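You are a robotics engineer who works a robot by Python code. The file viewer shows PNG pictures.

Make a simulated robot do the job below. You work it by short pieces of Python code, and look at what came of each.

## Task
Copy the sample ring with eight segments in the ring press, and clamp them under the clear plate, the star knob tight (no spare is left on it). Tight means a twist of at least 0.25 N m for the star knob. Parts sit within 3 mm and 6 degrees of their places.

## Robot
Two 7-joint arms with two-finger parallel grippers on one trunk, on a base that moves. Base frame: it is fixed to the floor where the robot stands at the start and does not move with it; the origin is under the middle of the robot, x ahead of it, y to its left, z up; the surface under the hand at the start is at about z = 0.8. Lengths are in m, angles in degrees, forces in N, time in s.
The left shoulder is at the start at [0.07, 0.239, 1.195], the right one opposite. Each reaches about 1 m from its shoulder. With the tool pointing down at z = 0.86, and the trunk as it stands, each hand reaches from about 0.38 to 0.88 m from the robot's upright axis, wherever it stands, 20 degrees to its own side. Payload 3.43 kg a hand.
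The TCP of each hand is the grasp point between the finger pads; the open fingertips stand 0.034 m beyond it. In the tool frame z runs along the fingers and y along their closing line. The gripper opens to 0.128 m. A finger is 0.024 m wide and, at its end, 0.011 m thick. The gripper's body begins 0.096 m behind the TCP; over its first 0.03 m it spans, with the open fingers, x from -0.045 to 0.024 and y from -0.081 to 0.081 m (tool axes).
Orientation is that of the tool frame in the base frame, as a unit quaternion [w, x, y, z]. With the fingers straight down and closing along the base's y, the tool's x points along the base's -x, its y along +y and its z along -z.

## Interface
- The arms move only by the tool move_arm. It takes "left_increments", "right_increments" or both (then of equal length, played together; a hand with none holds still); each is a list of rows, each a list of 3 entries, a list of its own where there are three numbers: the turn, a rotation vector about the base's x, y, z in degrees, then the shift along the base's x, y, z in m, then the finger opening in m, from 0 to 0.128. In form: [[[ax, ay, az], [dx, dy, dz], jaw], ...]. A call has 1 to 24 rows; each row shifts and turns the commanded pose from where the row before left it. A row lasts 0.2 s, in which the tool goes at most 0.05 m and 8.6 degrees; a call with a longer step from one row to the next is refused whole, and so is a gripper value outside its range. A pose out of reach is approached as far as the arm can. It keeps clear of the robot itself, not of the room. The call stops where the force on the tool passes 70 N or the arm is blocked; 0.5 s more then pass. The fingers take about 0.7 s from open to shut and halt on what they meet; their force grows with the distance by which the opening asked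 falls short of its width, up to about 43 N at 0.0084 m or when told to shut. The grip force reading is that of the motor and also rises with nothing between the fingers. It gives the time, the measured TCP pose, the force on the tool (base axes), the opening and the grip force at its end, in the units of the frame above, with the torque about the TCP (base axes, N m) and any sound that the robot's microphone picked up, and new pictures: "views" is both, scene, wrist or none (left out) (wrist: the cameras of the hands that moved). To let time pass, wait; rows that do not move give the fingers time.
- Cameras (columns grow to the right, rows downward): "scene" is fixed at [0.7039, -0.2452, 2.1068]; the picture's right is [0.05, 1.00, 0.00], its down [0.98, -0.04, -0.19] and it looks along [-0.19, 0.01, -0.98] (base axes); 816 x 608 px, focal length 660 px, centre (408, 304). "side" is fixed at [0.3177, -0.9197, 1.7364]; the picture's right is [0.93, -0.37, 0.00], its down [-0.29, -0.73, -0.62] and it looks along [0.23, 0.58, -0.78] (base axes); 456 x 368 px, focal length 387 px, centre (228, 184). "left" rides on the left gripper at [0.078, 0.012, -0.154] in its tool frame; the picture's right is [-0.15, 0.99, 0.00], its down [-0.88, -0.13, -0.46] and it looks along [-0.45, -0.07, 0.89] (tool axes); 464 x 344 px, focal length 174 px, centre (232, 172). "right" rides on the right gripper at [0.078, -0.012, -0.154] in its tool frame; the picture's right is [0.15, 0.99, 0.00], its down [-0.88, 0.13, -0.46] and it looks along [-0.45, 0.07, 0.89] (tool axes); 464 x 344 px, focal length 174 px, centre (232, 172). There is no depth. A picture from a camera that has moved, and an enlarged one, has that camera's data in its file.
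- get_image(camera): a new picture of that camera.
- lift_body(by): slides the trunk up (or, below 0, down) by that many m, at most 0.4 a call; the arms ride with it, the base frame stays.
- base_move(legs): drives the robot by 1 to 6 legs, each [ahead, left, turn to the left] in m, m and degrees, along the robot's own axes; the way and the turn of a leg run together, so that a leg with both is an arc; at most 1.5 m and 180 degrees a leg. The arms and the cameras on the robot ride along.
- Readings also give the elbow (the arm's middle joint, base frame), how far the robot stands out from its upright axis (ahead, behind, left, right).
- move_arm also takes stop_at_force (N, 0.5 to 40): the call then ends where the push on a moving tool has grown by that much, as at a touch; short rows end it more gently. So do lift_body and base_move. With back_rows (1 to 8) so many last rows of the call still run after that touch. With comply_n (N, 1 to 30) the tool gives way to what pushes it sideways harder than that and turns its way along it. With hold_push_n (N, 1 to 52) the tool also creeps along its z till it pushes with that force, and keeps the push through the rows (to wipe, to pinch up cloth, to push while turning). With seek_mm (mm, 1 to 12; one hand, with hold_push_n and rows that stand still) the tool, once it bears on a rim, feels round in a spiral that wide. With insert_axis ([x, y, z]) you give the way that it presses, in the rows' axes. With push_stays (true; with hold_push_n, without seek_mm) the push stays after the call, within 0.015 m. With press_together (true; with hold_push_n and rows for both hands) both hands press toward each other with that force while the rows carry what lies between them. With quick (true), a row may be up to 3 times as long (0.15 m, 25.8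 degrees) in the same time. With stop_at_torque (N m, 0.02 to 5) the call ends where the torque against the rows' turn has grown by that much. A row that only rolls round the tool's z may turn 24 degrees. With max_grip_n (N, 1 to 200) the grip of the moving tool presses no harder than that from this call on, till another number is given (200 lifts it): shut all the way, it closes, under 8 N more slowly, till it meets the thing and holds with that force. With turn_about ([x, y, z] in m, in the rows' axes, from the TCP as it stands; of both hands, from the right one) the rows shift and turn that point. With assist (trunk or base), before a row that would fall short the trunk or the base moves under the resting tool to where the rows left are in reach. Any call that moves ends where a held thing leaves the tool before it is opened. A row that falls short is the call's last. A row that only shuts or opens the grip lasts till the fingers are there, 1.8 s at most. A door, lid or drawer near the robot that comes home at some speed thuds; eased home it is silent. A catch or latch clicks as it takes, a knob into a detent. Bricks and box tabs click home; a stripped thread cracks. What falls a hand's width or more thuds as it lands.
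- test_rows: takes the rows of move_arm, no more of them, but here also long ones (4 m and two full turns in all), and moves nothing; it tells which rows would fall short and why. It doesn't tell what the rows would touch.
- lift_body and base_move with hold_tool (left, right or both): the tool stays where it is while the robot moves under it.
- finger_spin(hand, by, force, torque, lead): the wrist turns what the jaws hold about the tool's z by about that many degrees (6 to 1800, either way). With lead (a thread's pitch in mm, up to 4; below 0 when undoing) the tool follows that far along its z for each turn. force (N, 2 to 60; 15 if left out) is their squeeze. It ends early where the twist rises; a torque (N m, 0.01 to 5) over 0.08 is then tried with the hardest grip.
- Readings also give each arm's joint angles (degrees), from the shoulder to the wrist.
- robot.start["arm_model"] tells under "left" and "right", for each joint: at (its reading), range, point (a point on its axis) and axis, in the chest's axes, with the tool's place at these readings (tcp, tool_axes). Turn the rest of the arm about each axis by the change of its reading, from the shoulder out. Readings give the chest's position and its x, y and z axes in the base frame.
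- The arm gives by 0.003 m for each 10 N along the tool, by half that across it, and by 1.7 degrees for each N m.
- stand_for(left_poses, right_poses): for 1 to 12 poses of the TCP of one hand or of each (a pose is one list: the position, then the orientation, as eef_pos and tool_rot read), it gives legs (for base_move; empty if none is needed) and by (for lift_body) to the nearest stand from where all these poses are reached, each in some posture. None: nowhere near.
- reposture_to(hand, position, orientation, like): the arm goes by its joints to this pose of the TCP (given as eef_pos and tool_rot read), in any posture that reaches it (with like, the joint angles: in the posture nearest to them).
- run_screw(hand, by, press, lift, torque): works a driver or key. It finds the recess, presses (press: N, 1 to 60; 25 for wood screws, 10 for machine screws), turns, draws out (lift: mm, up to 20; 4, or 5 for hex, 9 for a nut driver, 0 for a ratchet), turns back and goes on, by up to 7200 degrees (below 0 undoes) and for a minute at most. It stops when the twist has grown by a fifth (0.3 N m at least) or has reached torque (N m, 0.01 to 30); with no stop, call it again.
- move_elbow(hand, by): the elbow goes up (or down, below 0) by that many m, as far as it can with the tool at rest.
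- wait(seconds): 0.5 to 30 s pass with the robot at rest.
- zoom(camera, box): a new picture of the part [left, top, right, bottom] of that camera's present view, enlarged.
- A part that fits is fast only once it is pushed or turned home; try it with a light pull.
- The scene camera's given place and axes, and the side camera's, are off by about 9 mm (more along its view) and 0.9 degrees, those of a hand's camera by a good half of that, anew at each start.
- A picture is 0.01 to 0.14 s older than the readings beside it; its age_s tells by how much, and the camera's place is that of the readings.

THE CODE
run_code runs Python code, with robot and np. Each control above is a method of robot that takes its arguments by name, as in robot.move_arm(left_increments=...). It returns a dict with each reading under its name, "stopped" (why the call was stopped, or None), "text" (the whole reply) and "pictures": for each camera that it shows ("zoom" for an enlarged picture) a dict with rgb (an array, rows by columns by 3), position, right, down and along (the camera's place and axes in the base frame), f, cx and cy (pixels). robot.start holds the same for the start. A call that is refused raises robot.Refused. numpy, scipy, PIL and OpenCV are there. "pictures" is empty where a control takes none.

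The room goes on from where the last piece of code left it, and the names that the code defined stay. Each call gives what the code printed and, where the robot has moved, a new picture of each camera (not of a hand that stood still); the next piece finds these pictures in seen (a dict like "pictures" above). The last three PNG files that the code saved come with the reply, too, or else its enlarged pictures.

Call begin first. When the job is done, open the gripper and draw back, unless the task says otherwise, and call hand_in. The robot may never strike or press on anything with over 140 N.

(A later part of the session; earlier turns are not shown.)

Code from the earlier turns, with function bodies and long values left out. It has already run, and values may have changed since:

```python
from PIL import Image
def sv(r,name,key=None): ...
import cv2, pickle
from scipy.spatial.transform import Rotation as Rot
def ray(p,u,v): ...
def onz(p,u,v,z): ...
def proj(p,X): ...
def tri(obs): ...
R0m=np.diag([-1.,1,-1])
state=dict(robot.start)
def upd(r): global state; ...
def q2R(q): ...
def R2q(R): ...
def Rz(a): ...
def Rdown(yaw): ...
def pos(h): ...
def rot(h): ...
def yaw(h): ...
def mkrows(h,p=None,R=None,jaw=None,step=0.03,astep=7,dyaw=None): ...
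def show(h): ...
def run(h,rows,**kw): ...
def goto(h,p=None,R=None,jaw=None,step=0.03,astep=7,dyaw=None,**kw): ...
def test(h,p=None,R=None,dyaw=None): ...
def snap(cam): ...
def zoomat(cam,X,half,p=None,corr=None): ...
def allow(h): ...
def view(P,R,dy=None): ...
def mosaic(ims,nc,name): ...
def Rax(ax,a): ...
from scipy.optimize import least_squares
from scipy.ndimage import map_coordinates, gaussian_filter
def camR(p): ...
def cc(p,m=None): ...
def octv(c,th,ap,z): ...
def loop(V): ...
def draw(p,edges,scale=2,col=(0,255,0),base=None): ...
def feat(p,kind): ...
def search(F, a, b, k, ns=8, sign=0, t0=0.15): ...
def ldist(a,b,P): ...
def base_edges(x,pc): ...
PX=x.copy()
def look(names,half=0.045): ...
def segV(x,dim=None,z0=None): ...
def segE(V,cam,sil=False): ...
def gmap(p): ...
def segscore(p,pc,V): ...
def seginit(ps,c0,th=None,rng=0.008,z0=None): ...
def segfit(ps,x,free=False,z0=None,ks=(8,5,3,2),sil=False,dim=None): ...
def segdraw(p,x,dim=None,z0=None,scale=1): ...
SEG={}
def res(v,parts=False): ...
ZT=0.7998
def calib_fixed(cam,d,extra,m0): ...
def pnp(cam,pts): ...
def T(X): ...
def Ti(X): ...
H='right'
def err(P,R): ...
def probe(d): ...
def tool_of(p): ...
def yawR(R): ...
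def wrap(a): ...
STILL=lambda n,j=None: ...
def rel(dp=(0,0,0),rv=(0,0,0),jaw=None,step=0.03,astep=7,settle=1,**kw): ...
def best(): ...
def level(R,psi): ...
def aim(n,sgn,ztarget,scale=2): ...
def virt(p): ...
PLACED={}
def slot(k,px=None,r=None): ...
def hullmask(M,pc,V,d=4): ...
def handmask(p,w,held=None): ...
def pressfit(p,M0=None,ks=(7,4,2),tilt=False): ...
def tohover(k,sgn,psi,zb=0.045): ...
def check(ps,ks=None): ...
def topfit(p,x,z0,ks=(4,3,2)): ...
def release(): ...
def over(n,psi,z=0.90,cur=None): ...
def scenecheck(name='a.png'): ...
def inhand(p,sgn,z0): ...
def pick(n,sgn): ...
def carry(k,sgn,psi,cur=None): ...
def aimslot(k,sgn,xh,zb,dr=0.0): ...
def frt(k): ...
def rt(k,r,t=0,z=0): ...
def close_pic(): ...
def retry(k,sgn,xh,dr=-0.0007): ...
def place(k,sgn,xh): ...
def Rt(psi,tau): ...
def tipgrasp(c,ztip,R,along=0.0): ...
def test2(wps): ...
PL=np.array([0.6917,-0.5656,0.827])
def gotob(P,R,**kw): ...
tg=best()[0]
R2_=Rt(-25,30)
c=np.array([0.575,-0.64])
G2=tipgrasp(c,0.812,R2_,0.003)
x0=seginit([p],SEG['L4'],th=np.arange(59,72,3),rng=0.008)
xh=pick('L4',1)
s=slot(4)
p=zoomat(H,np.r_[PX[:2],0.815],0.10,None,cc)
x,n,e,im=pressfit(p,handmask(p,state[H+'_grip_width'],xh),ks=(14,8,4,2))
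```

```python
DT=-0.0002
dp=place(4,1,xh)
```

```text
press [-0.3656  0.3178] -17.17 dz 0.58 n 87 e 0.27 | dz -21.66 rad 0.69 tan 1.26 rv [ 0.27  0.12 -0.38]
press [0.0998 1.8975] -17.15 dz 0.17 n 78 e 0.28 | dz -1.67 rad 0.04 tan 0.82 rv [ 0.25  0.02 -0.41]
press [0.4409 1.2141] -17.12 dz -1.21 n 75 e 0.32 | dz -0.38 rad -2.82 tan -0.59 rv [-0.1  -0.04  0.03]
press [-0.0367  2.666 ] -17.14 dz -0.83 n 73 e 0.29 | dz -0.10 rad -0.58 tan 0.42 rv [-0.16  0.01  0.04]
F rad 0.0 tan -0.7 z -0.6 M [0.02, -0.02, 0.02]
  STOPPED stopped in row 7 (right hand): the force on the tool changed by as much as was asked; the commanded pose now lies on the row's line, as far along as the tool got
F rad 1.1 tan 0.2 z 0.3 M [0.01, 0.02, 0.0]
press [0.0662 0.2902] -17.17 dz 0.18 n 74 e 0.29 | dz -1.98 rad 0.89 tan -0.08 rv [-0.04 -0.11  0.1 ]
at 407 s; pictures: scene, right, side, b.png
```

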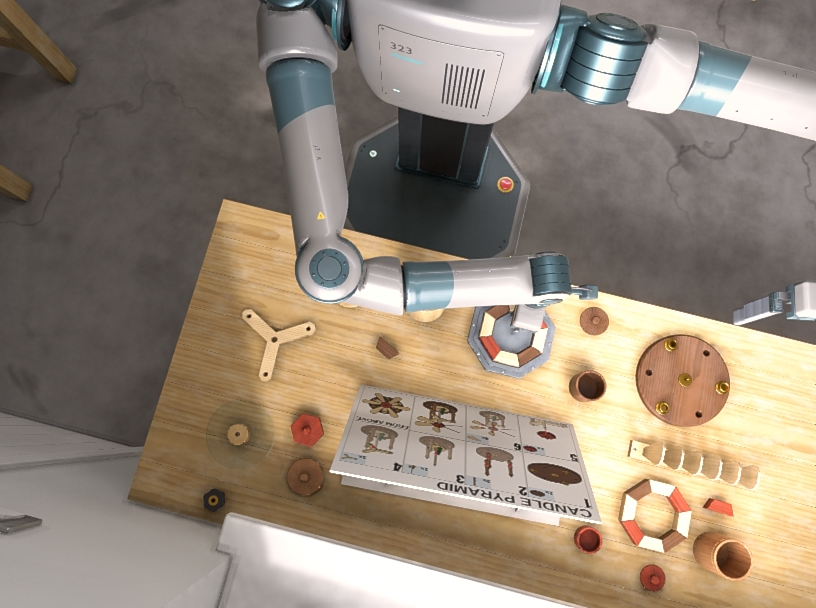

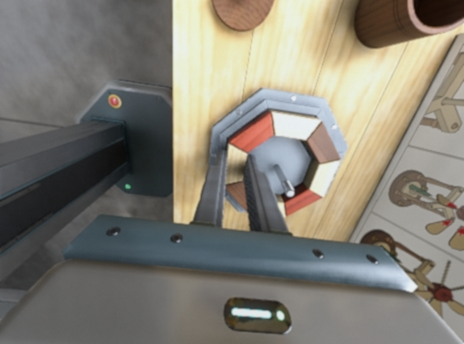

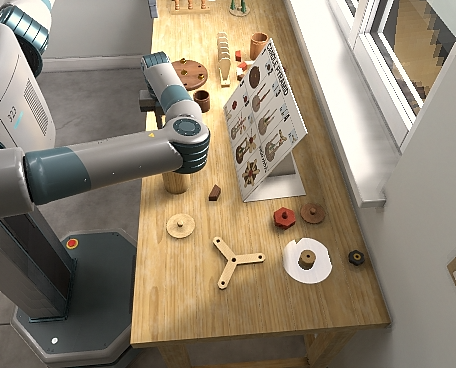

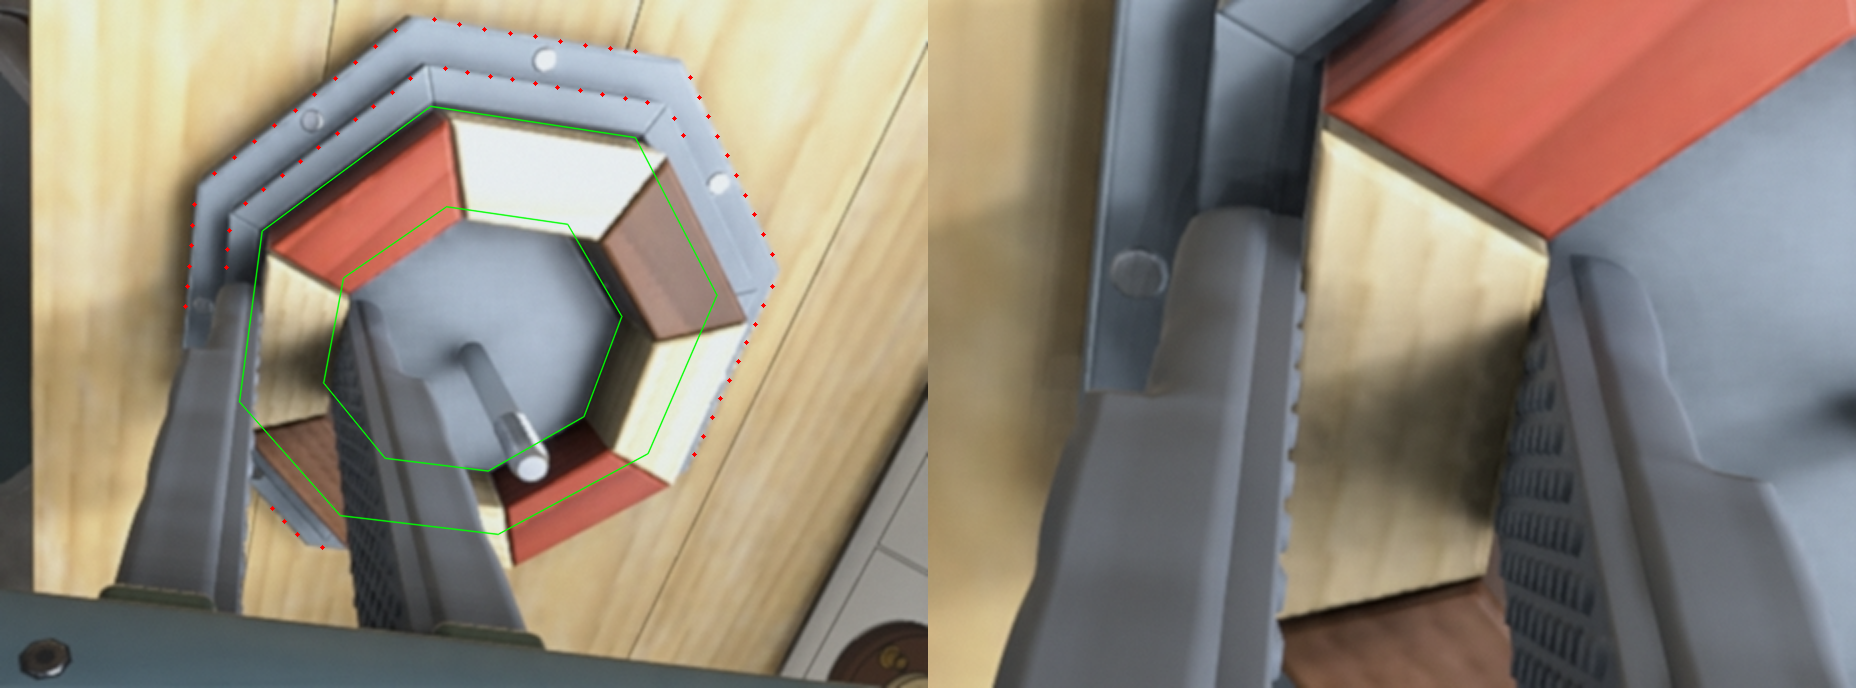

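```python
rel(rt(4,0.0006,0),settle=2)
release();PLACED[4]='L4'
t,R=best();rel([0,0,1.02-t[2]],settle=0)
gotob([0.55,-0.45,1.02],Rdown(-30),jaw=0.07,step=0.035);show(H)
upd(robot.wait(seconds=0.5));pv=[zoomat(H,[PL[0],PL[1],0.81],0.075,None,cc)]
gotob([0.685,-0.563,0.95],Rdown(-30),settle=3);show(H)
pv.append(zoomat(H,[PL[0],PL[1],0.81],0.075,None,cc))
z=scenecheck('c.png')
zs=sv(robot.zoom(camera='side',box=[146,106,222,167]),'x.png')
mosaic([cv2.resize(p['rgb'],None,fx=2,fy=2,interpolation=cv2.INTER_CUBIC) for p in pv+[zs]]+[z],2,'a.png')
```

```text
right p [ 0.5505 -0.4454  1.0196] yaw -30.0 z [-0.003  0.003 -1.   ] F [0.1, 1.1, -0.9] M [-0.02, -0.01, -0.01] w 0.0705 gf 0.2 q [88.2, 34.0, -79.4, 104.7, -88.9, 99.5, -96.3] stop None
right p [ 0.6842 -0.5651  0.9521] yaw -30.0 z [-0.003  0.003 -1.   ] F [-0.7, -0.7, 0.8] M [0.02, -0.01, 0.0] w 0.0705 gf 0.1 q [84.9, 27.6, -82.1, 66.6, -96.2, 93.1, -128.4] stop None
scene slot 5 B2 rad 0.14 tan 0.79 yaw 1.02 e 0.52
scene slot 6 L1 rad 0.09 tan -0.20 yaw 0.01 e 0.40
scene slot 7 R1 rad -0.34 tan 0.50 yaw -0.09 e 0.57
scene slot 0 L2 rad 0.10 tan -0.52 yaw 0.05 e 0.32
scene slot 1 B1 rad 0.26 tan 0.59 yaw -0.15 e 0.13
scene slot 2 L3 rad 0.19 tan -0.75 yaw -0.41 e 0.69
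scene slot 3 R2 rad 0.61 tan 1.19 yaw -0.41 e 0.61
scene slot 4 L4 rad 0.62 tan -0.33 yaw 0.15 e 0.65
at 419 s; pictures: scene, right, side, c.png, x.png, a.png
```

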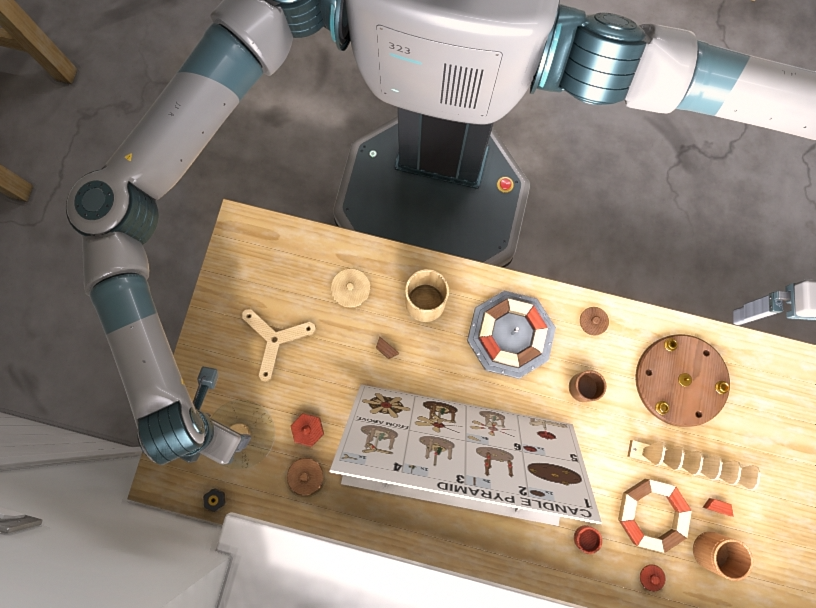

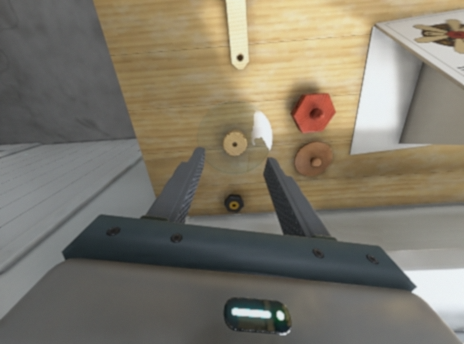

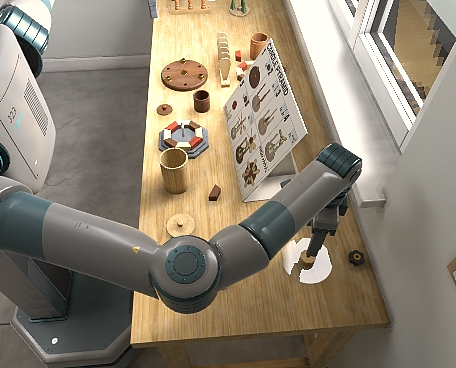

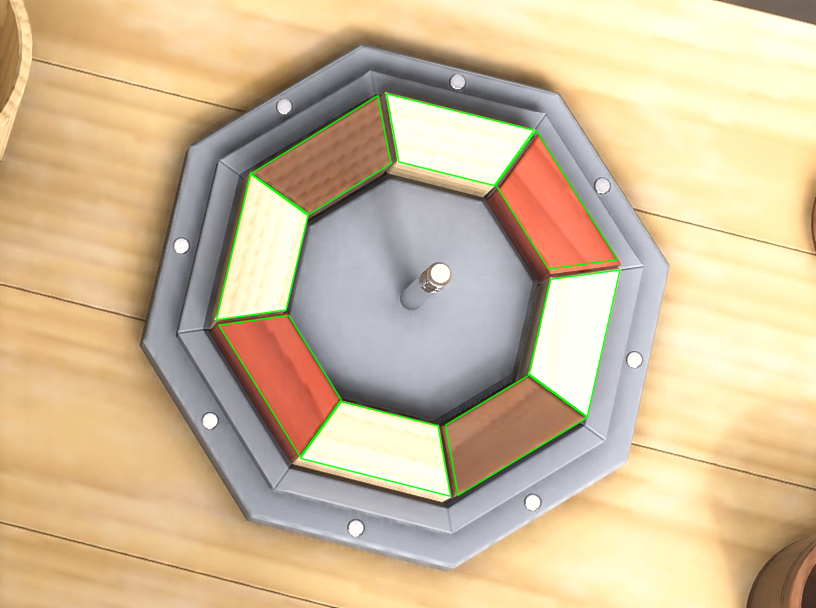

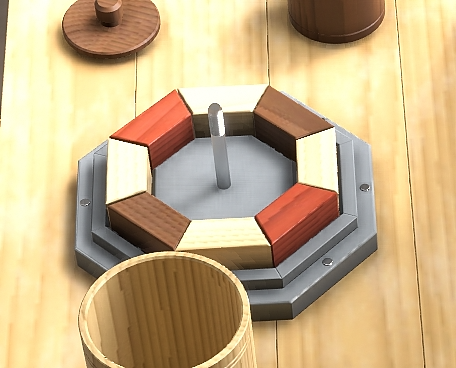

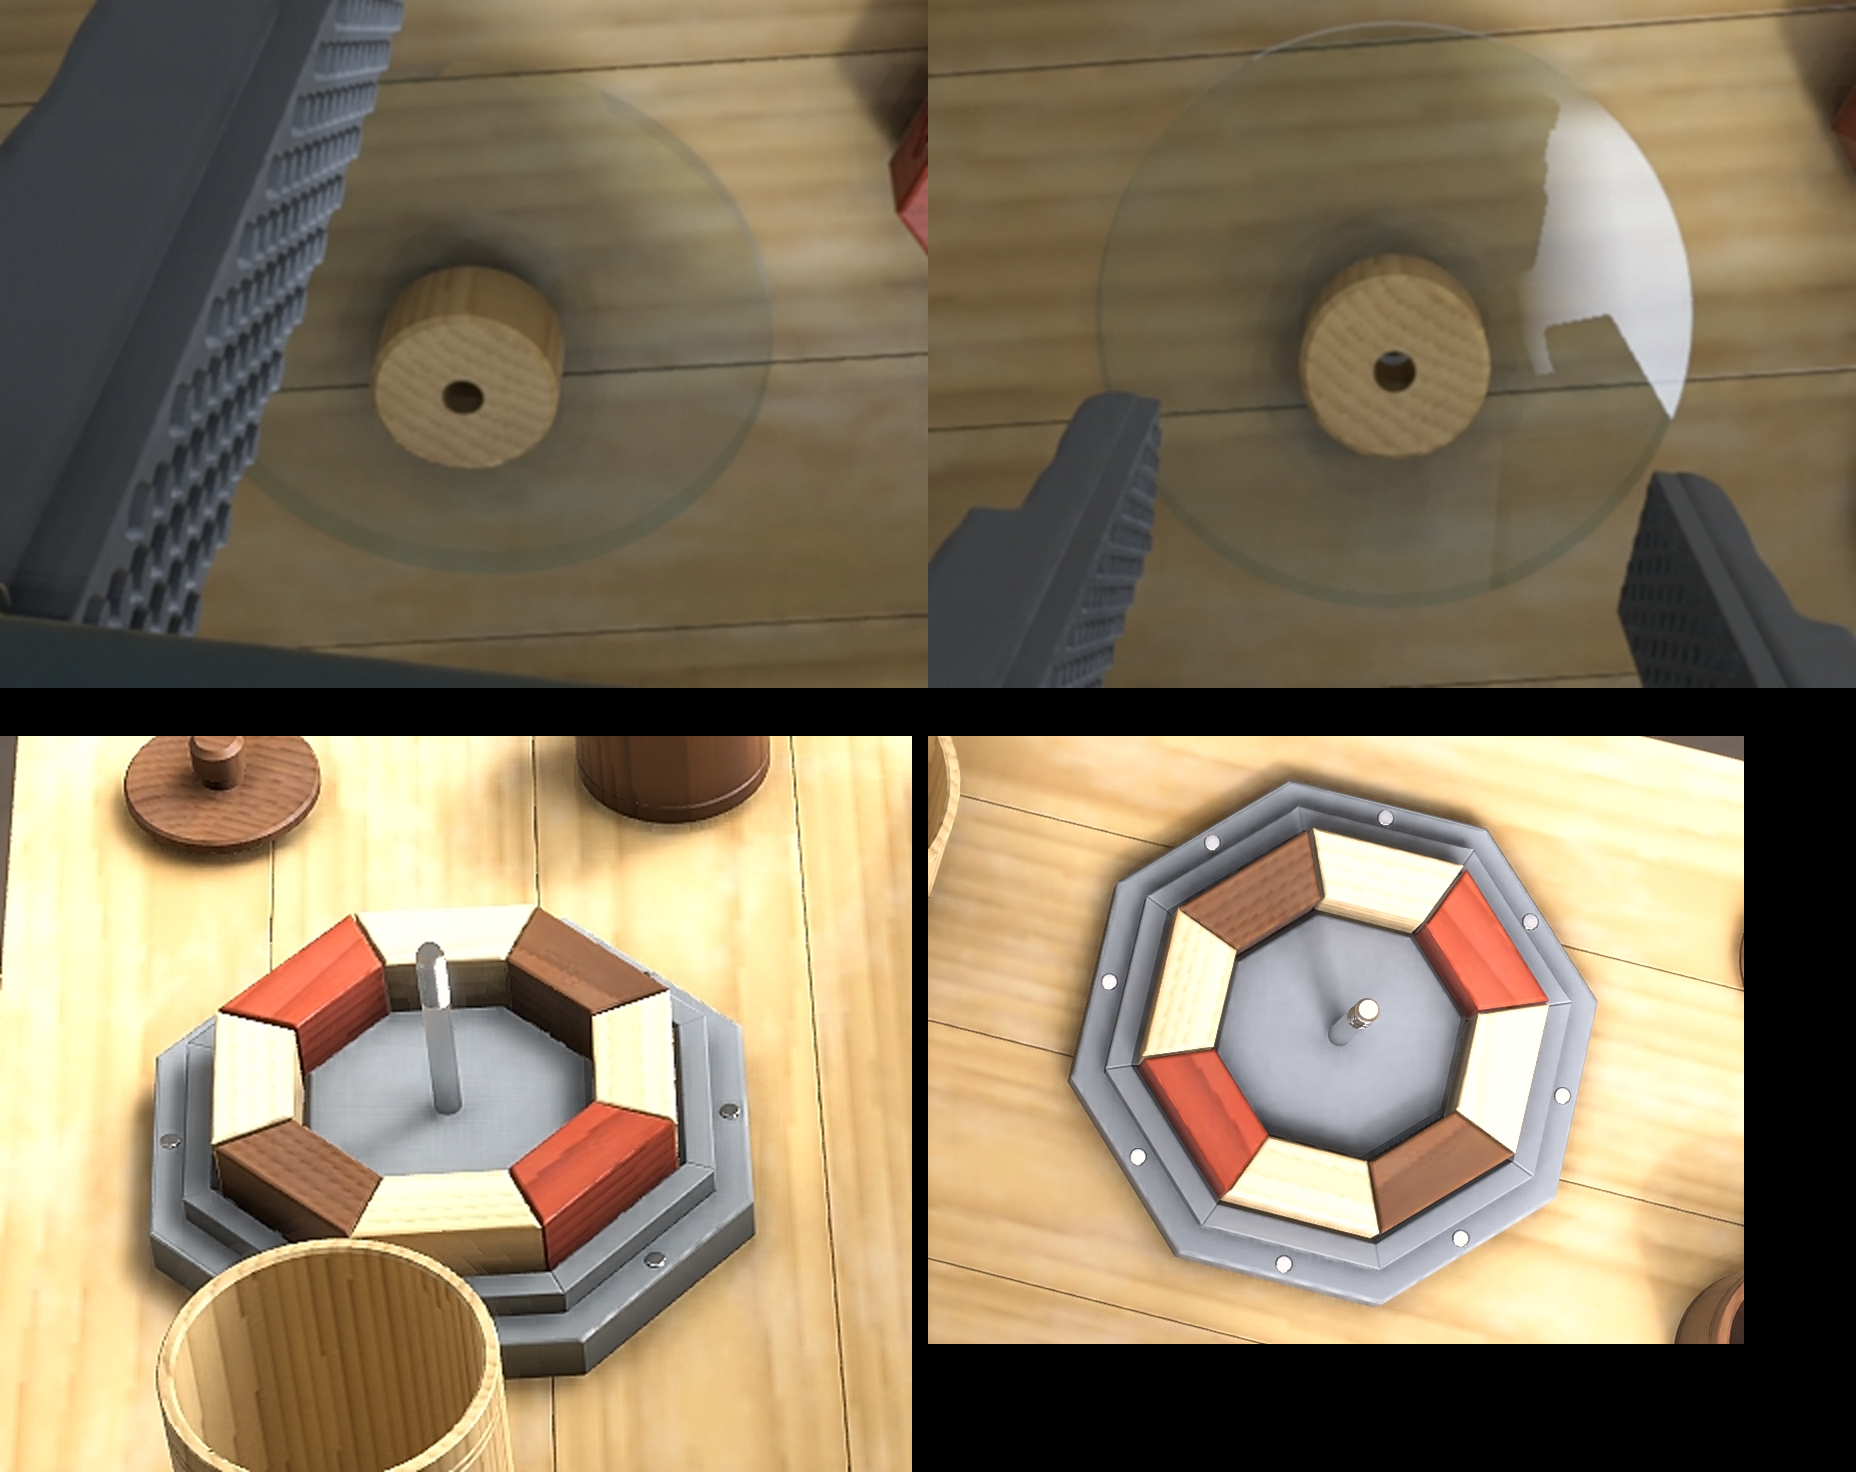

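```python
def circ(c,r,n=24,ax=None):
    a=np.linspace(0,2*np.pi,n,endpoint=False);P=np.stack([r*np.cos(a),r*np.sin(a),0*a],1)
    return np.array(c)+(P if ax is None else P@ax.T)
def circpts(p,pc,c,r,k,n=32,kind='rgb',sign=0,sel=None):
    U=proj(pc,circ(c,r,n));cen=proj(pc,c);out=[]
    for i in range(n):
        if sel is not None and not sel(2*np.pi*i/n): continue
        d=U[(i+1)%n]-U[i-1];d/=np.linalg.norm(d);a,b=U[i]-d*1.5,U[i]+d*1.5
        o=search(feat(p,kind),a,b,k,ns=1,t0=0.499,sign=sign*np.sign(ldist(a,b,cen)))
        if o and o[0][1]>3: out.append(o[0][0])
    return np.array(out)
def circfit(ps,c,r,ks=(8,4,2),freez=True,freer=True,**kw):
    pcs=[cc(p) for p in ps];v=np.r_[c,r];v0=v.copy()
    for k in ks:
        O=[circpts(p,pc,v[:3],v[3],k,**kw) for p,pc in zip(ps,pcs)]
        def res(v):
            return np.r_[np.concatenate([(np.linalg.norm(np.array([onz(pc,u,w,v[2])[:2] for u,w in P])-v[:2],axis=1)-v[3])/0.0002 for pc,P in zip(pcs,O)]),0,0]+0
        def res2(v):
            x=v.copy()
            if not freez: x[2]=v0[2]
            if not freer: x[3]=v0[3]
            r_=res(x);r_[-2:]=(v[2:]-v0[2:])/0.01;return r_
        s=least_squares(res2,v,loss='cauchy',x_scale=.001);v=s.x
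        if not freez: v[2]=v0[2]
        if not freer: v[3]=v0[3]
    return v,np.median(abs(s.fun))*0.2
X,e=tri([(cc(pv[0]),463/2-.25,397/2-.25),(cc(pv[1]),(1394-928)/2-.25,372/2-.25)]);print(X,e)
vh,e=circfit(pv,X,0.0044,kind='lum',sign=-1);print('hole',vh,e)
vo,e=circfit(pv,X,0.0195,freez=False);print('hub',vo,e)
vp,e=circfit(pv[1:],[X[0],X[1],0.806],0.066,freez=False);print('plate',vp,e)
mosaic([draw(cc(p),loop(circ(vh[:3],vh[3]))+loop(circ(vo[:3],vo[3],48))+loop(circ([vh[0],vh[1],0.806],vo[3],48))+loop(circ([vh[0],vh[1],0.806],vp[3],64))+loop(circ([vh[0],vh[1],0.8],vp[3],64))) for p in pv],2,'a.png')
```

```text
[ 0.6913 -0.5653  0.8277] [array([-1.8, -0.8]), array([1.8, 0.8])]
hole [ 0.692  -0.5649  0.8276  0.0043] 0.027767859034553283
hub [ 0.691  -0.5642  0.8277  0.0199] 0.07654298906797571
plate [ 0.6915 -0.566   0.806   0.066 ] 0.040758253025380276
at 419 s; pictures: a.png
```

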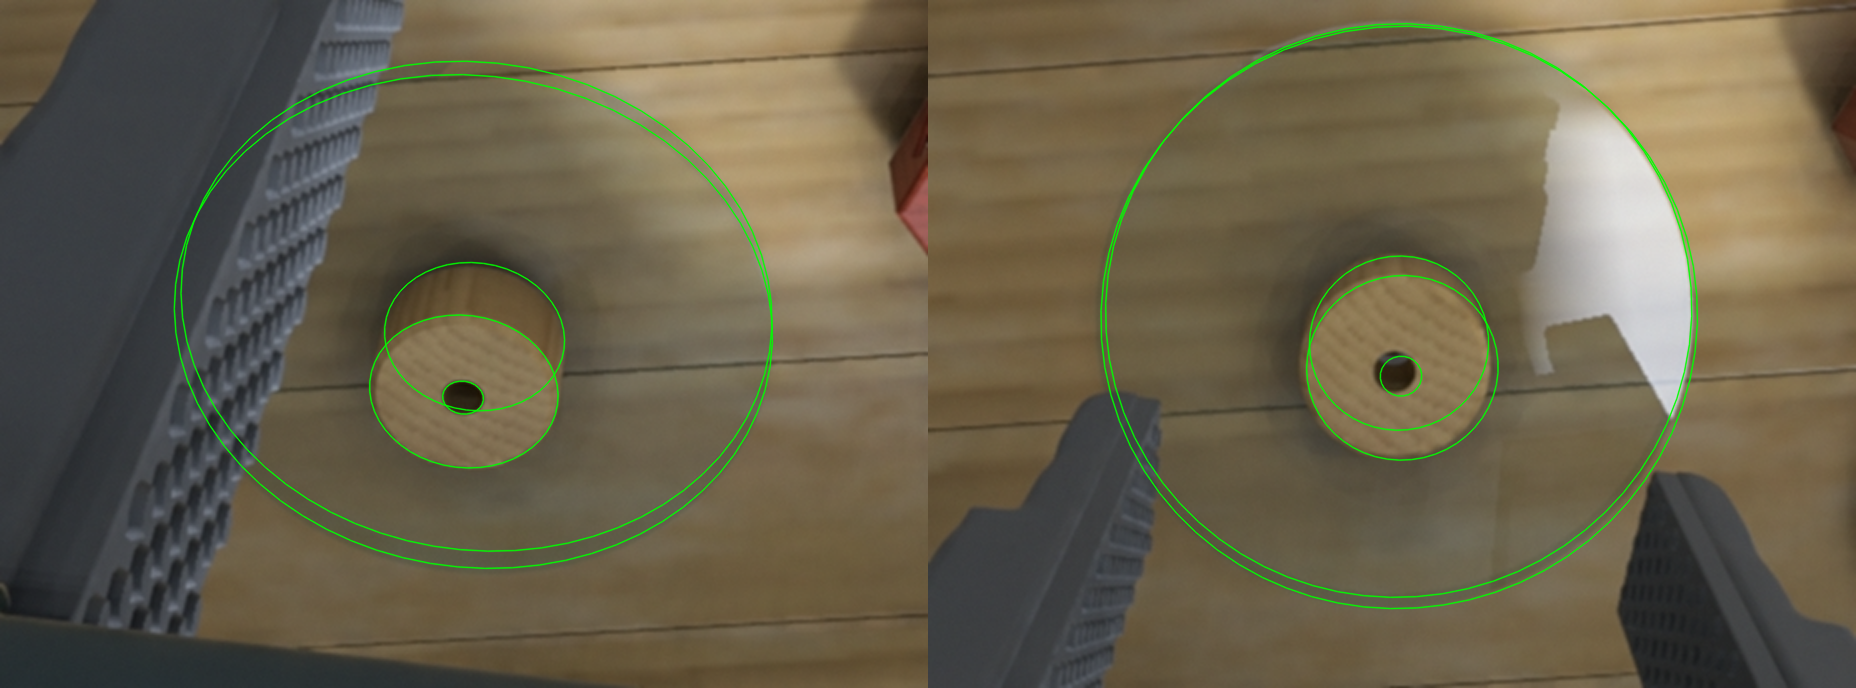

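```python
HUB=np.array([0.6912,-0.5658,0.8278])
def aimcirc(C,r,ztarget,psi,**kw):
    p=zoomat(H,C,0.035,None,cc);pc=cc(p)
    # coarse: darkest blob near the prediction
    g=gaussian_filter(p['rgb'].astype(float).mean(2),6);u,v=proj(pc,C);m=np.full(g.shape,999.);yy,xx=np.mgrid[:g.shape[0],:g.shape[1]];k=(xx-u)**2+(yy-v)**2<30**2;m[k]=g[k]
    v_,u_=np.unravel_index(np.argmin(m),m.shape);c0=onz(pc,u_,v_,C[2])
    x,e=circfit([p],c0,r,ks=(8,5,3,2),freez=False,kind='lum',sign=-1,**kw);t,R=tool_of(p)
    dp=np.r_[x[:2]-t[:2],ztarget-(0.7*t[2]+0.3*pos(H)[2])];rv=level(R,psi);print('circle',x,'e %.2f'%e,'dp',dp*1e3,rv.round(2))
    return dp,rv,draw(pc,loop(circ(x[:3],x[3])))
dp,rv,im=aimcirc(HUB,0.0043,0.872,-30);rel(dp,rv,jaw=0.060,step=0.015,settle=2)
dp,rv,im=aimcirc(HUB,0.0043,0.8455,-30);z1=best()[0][2]+dp[2];r=rel(dp,rv*0.5,step=0.006,settle=2,stop_at_force=5);assert not r['stopped']
z2=best()[0][2];dp,rv,im=aimcirc(HUB,0.0043,0.8455,-30);rel([dp[0]*.8,dp[1]*.8,0],settle=1)
rel(jaw=0.0,settle=3,max_grip_n=40);show(H);z3=best()[0][2];F0=np.array(upd(robot.wait(seconds=0.6))[H+'_ft_force'])
rel([0,0,0.05],step=0.008,settle=4);show(H);z4=best()[0][2]-0.05;print(z1,z2,z3,z4)
zg=np.mean([z1,z2,z3,z4])
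ph=zoomat(H,pos(H)+[0,0,-0.02],0.035,None,cc);pvv=virt(ph)
xh,e=circfit([pvv],[0,0,HUB[2]-zg],0.0043,ks=(12,6,3,2),freez=False,kind='lum',sign=-1);print('in hand',xh*1e3,e)
mosaic([im,draw(cc(pvv),loop(circ(xh[:3],xh[3]))+loop(circ(xh[:3],0.02,48)))],2,'a.png')
```

```text
circle [ 0.6905 -0.5657  0.8278  0.0045] e 0.02 dp [  6.0547  -0.7295 -79.6976] [-0.33 -0.09 -0.1 ]
circle [ 0.6894 -0.5648  0.8278  0.0045] e 0.01 dp [ -0.0195  -1.2007 -25.2827] [ 0.44  0.14 -0.02]
circle [ 0.6904 -0.5646  0.8278  0.0045] e 0.01 dp [ 0.1242  0.7872 -0.2993] [ 0.47  0.29 -0.14]
right p [ 0.6889 -0.5661  0.8442] yaw -29.9 z [ 0.004 -0.007 -1.   ] F [0.1, 0.1, 0.1] M [0.07, -0.04, 0.03] w 0.0386 gf 43.1 q [77.4, 25.6, -84.6, 62.0, -100.5, 84.3, -130.5] stop None
right p [ 0.6892 -0.5665  0.8954] yaw -30.0 z [ 0.    -0.006 -1.   ] F [0.6, 0.2, -1.8] M [0.03, 0.03, 0.01] w 0.0386 gf 42.8 q [81.0, 26.5, -83.7, 64.4, -98.7, 88.5, -129.3] stop None
0.8455 0.8457992733510611 0.8452788540507834 0.8457188232928301
in hand [  0.9687  -0.0799 -17.7742   4.4835] 0.011627743852639372
at 427 s; pictures: scene, right, side, a.png
```

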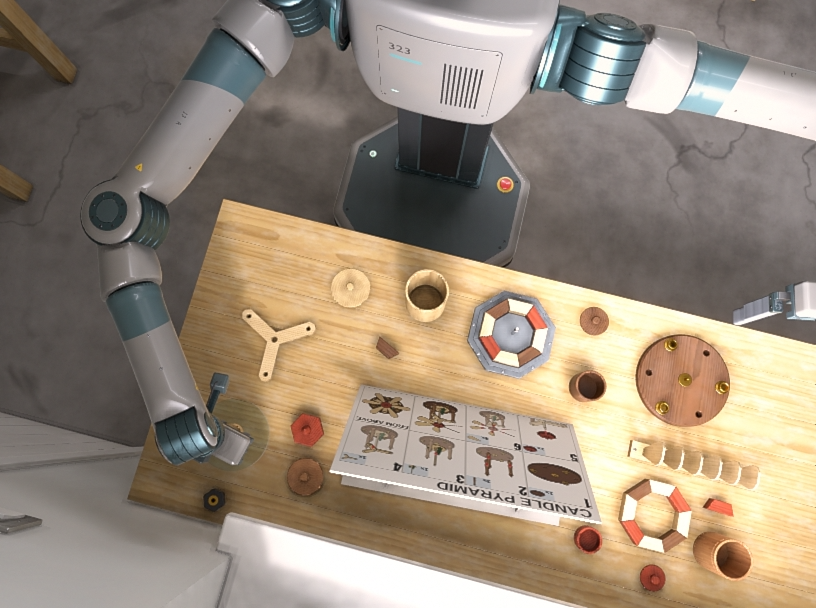

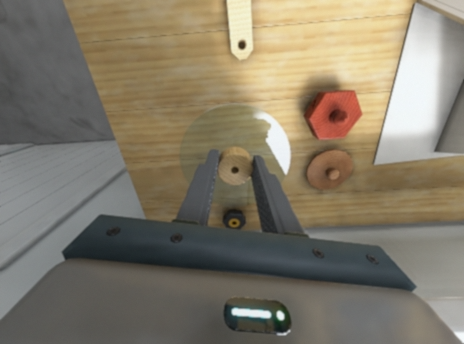

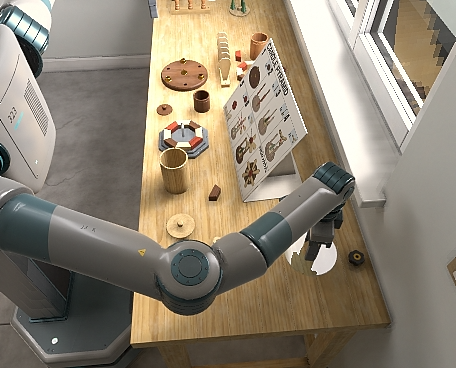

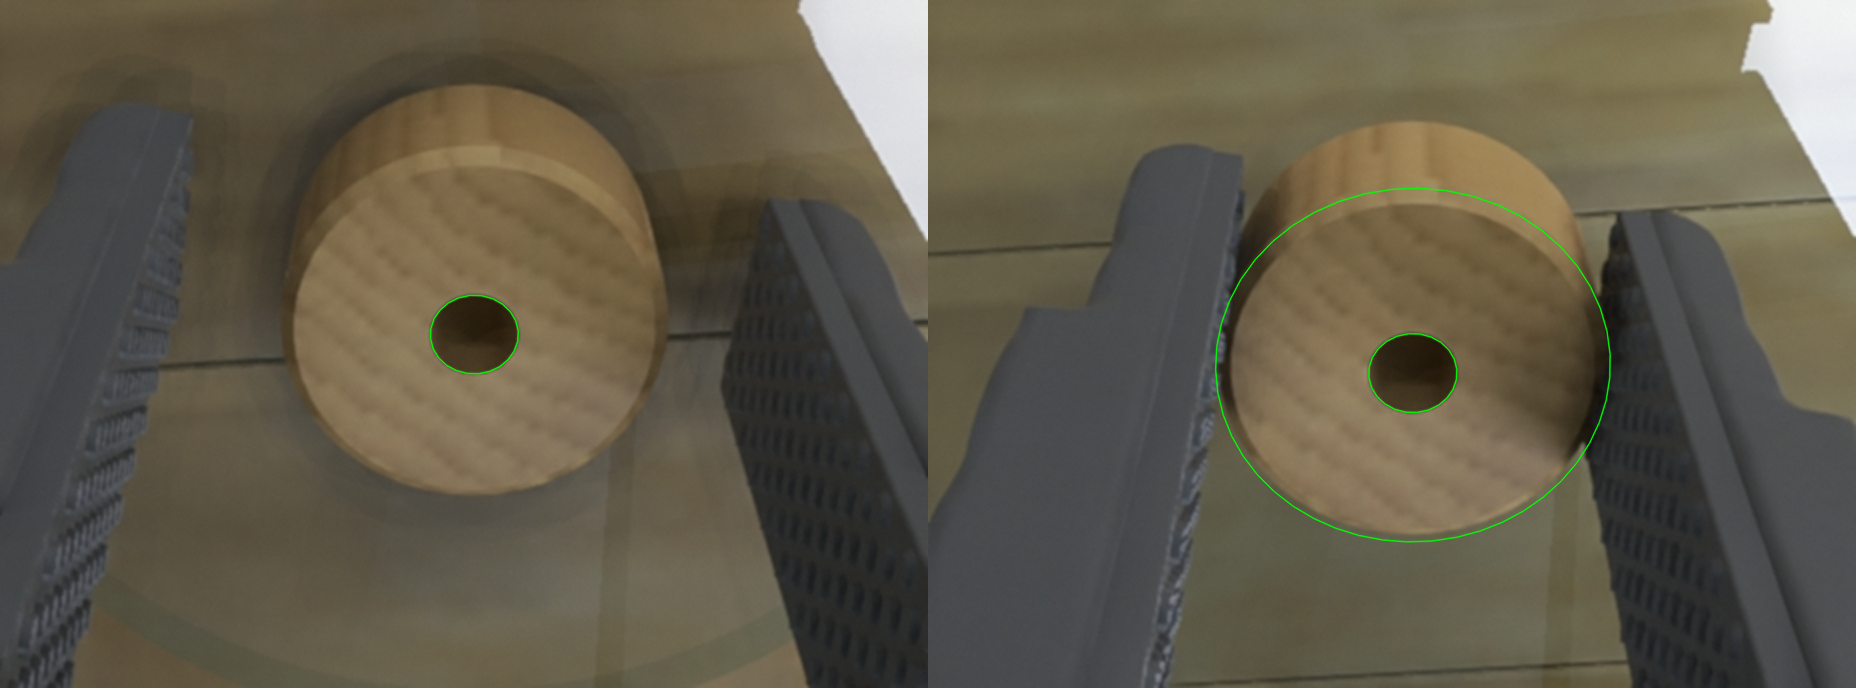

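```python
t,R=best();rel([-0.03,0.008,1.03-t[2]],settle=0,step=0.02)
gotob(np.r_[Ti([0.56,-0.28,0])[:2],1.03],Rdown(-40),step=0.025,settle=0)
gotob([PX[0],PX[1],1.03],Rdown(-62),step=0.025,settle=2);show(H)
gotob([PX[0],PX[1],0.945],Rdown(-62),step=0.015,settle=3);show(H)
def aimrod(c_in,zb,psi,mask_r=0.022,w=None):
    # c_in: in-hand point (virtual frame) that is to stand zb over the rod's top
    p=zoomat(H,np.r_[PX[:2],0.815],0.10,None,cc)
    M=handmask(p,state[H+'_grip_width']);pv_=cc(virt(p));hullmask(M,pv_,np.r_[circ(c_in,mask_r),circ(np.array(c_in)+[0,0,0.028],mask_r)])
    x,n,e,im=pressfit(p,M);t,R=tool_of(p);c=R@R0m.T@np.array(c_in)+t;rv=level(R,psi)
    c2=Rot.from_rotvec(rv,degrees=True).apply(c-t)+t
    dp=np.r_[x[:2]-c2[:2],0.8777+x[3]+zb-c2[2]]
    print('press',(x[:2]-PX[:2])*1e3,'%.2f dz %.2f n %d e %.2f'%(x[2],x[3]*1e3,n,e),'dp',dp*1e3,rv.round(2))
    return dp,rv,im
cin=np.array([xh[0],xh[1],ZT-zg])
dp,rv,im=aimrod(cin,0.005,-62);Image.fromarray(im).save('a.png')
```

```text
right p [ 0.525  -0.0271  1.0322] yaw -61.8 z [ 0.003  0.001 -1.   ] F [0.3, 0.7, -1.5] M [0.01, 0.0, 0.02] w 0.0386 gf 42.8 q [93.6, -15.6, -82.9, 85.7, -87.5, 96.2, -33.3] stop None
right p [ 0.5249 -0.0279  0.9435] yaw -62.0 z [ 0.003 -0.002 -1.   ] F [-0.4, 0.9, -1.7] M [0.02, -0.02, -0.02] w 0.0386 gf 43.3 q [86.9, -15.3, -89.9, 86.4, -93.4, 90.6, -33.3] stop None
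press [-1.0959 -0.2502] -17.17 dz -0.80 n 92 e 0.62 dp [ -0.8753   2.1389 -15.5621] [-0.02  0.06  0.  ]
at 438 s; pictures: scene, right, side, a.png
```

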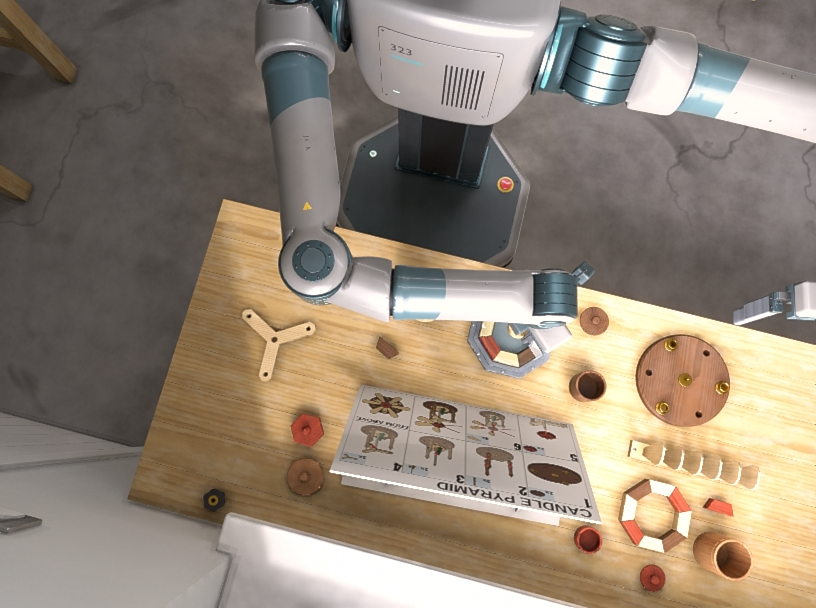

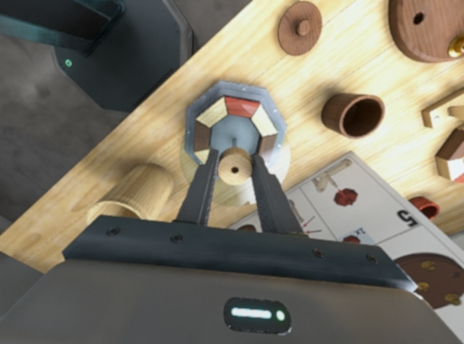

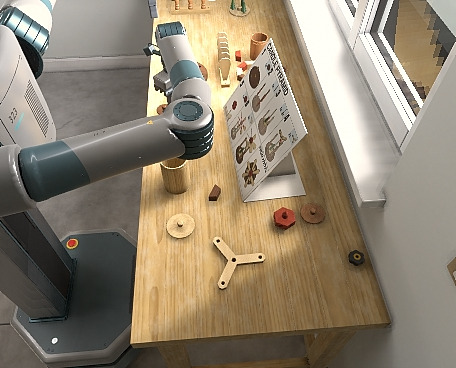

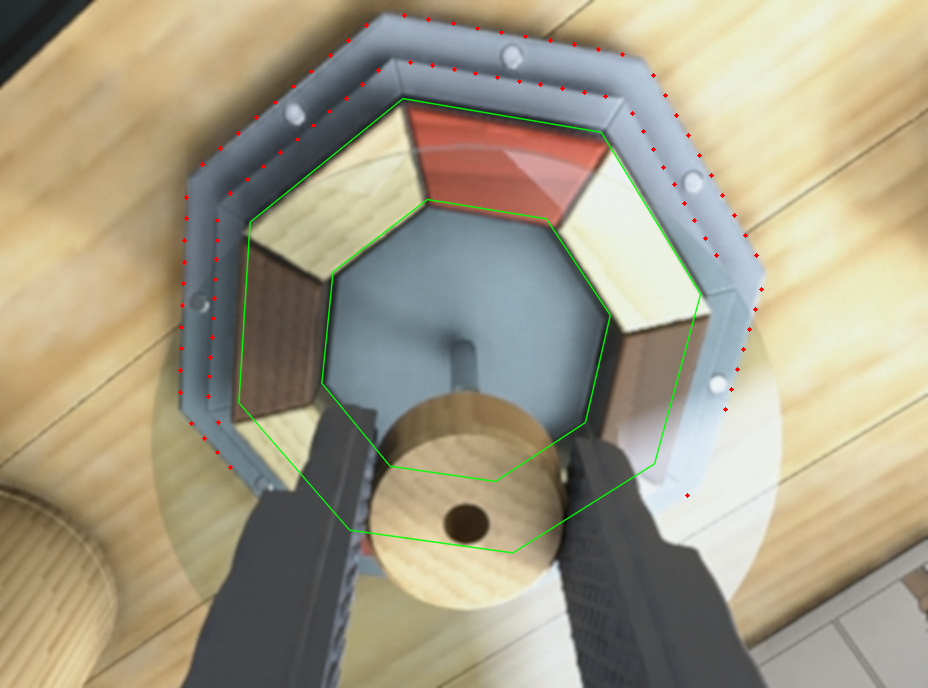

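```python
rel(dp,rv*0.5,step=0.006,settle=2)
dp,rv,im=aimrod(cin,0.003,-62);rel(dp*[.9,.9,1],rv*0.5,settle=2)
dp,rv,im=aimrod(cin,0.003,-62);rel(dp*[.7,.7,0],settle=2)
dp,rv,im=aimrod(cin,0.003,-62)
r=rel([dp[0]*.5,dp[1]*.5,dp[2]-0.003-0.010],step=0.0015,settle=2,stop_at_force=4);show(H)
dp,rv,im=aimrod(cin,0.0,-62);Image.fromarray(im).save('a.png')
```

```text
press [ 0.5218 -0.6055] -17.15 dz 0.19 n 87 e 0.40 dp [-0.0891  0.3894 -2.8993] [-0.03  0.12 -0.06]
press [-0.0262  0.8778] -17.15 dz -0.77 n 86 e 0.37 dp [-0.8276 -0.1987  0.2853] [ 0.03  0.1  -0.11]
press [-1.031   0.1577] -17.16 dz -0.27 n 86 e 0.36 dp [ 0.0496  0.0283 -0.2625] [-0.    0.09 -0.06]
right p [ 0.524  -0.026   0.9124] yaw -62.0 z [ 0.003  0.001 -1.   ] F [0.2, 1.6, -0.9] M [0.05, 0.02, -0.01] w 0.0386 gf 43.3 q [84.4, -15.5, -92.4, 85.9, -95.6, 88.5, -33.3] stop None
press [0.1632 0.564 ] -17.17 dz -0.26 n 92 e 0.36 dp [ 1.0522  0.0466 11.565 ] [-0.08  0.17 -0.03]
at 443 s; pictures: scene, right, side, a.png
```

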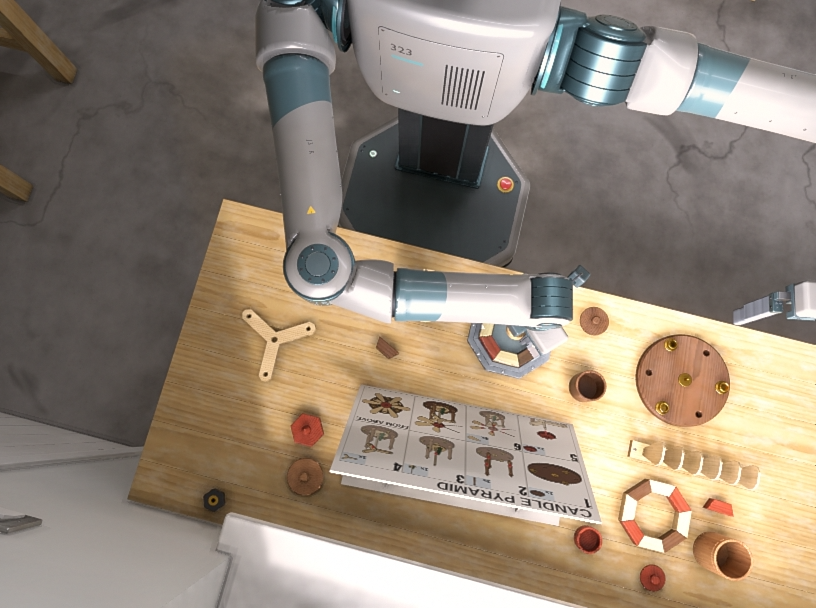

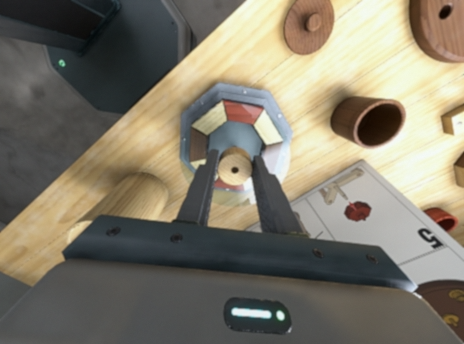

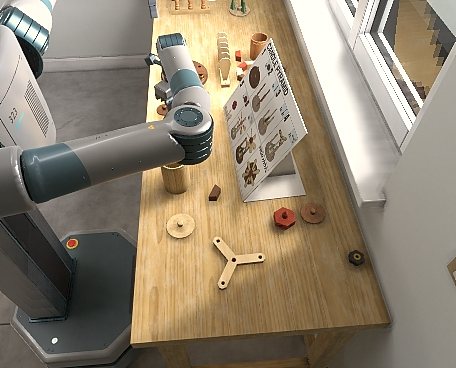

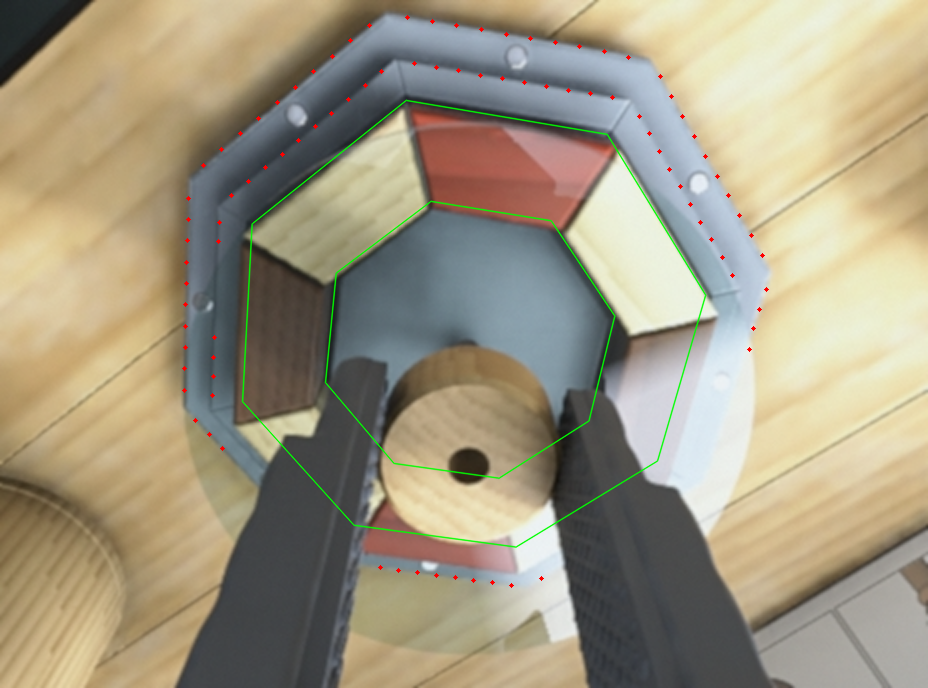

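```python
rel([0.0006,-0.0001,0],settle=1)
r=rel([0,0,-0.022],step=0.003,settle=2,stop_at_force=5);show(H)
dp,rv,im=aimrod(cin,0.0,-62)
if not r['stopped']:
    rel(dp*[.5,.5,0],settle=1)
    r=rel([0,0,-(0.0435-dp[2])-0.003],step=0.002,settle=2,stop_at_force=5);show(H)
    dp,rv,im=aimrod(cin,0.0,-62)
mosaic([im,close_pic()],2,'a.png')
```

```text
right p [ 0.5249 -0.0262  0.8895] yaw -62.0 z [ 0.003  0.001 -1.   ] F [-0.3, 0.9, -1.8] M [0.04, 0.0, 0.01] w 0.0386 gf 43.4 q [82.7, -15.6, -94.2, 85.1, -97.1, 87.0, -33.8] stop None
press [-0.0817  1.7478] -17.16 dz -1.13 n 97 e 0.36 dp [ 0.2503 -0.0668 33.9001] [-0.05  0.12 -0.03]
  STOPPED stopped in row 7 (right hand): the force on the tool changed by as much as was asked; the commanded pose now lies on the row's line, as far along as the tool got
right p [ 0.5236 -0.0259  0.8828] yaw -61.9 z [ 0.001 -0.005 -1.   ] F [-1.2, 2.4, 0.4] M [-0.12, 0.02, 0.01] w 0.0386 gf 42.5 q [82.3, -15.8, -94.8, 84.7, -97.4, 86.8, -33.9] stop stopped in row 7 (right hand): the force on the tool changed by as much as was asked; the commanded pose now lies on the row's line, as far along as the tool got
press [-1.1747  0.6213] -17.19 dz 0.51 n 93 e 0.42 dp [ 0.2209 -0.1808 40.4475] [ 0.26  0.06 -0.04]
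at 448 s; pictures: scene, right, side, a.png
```

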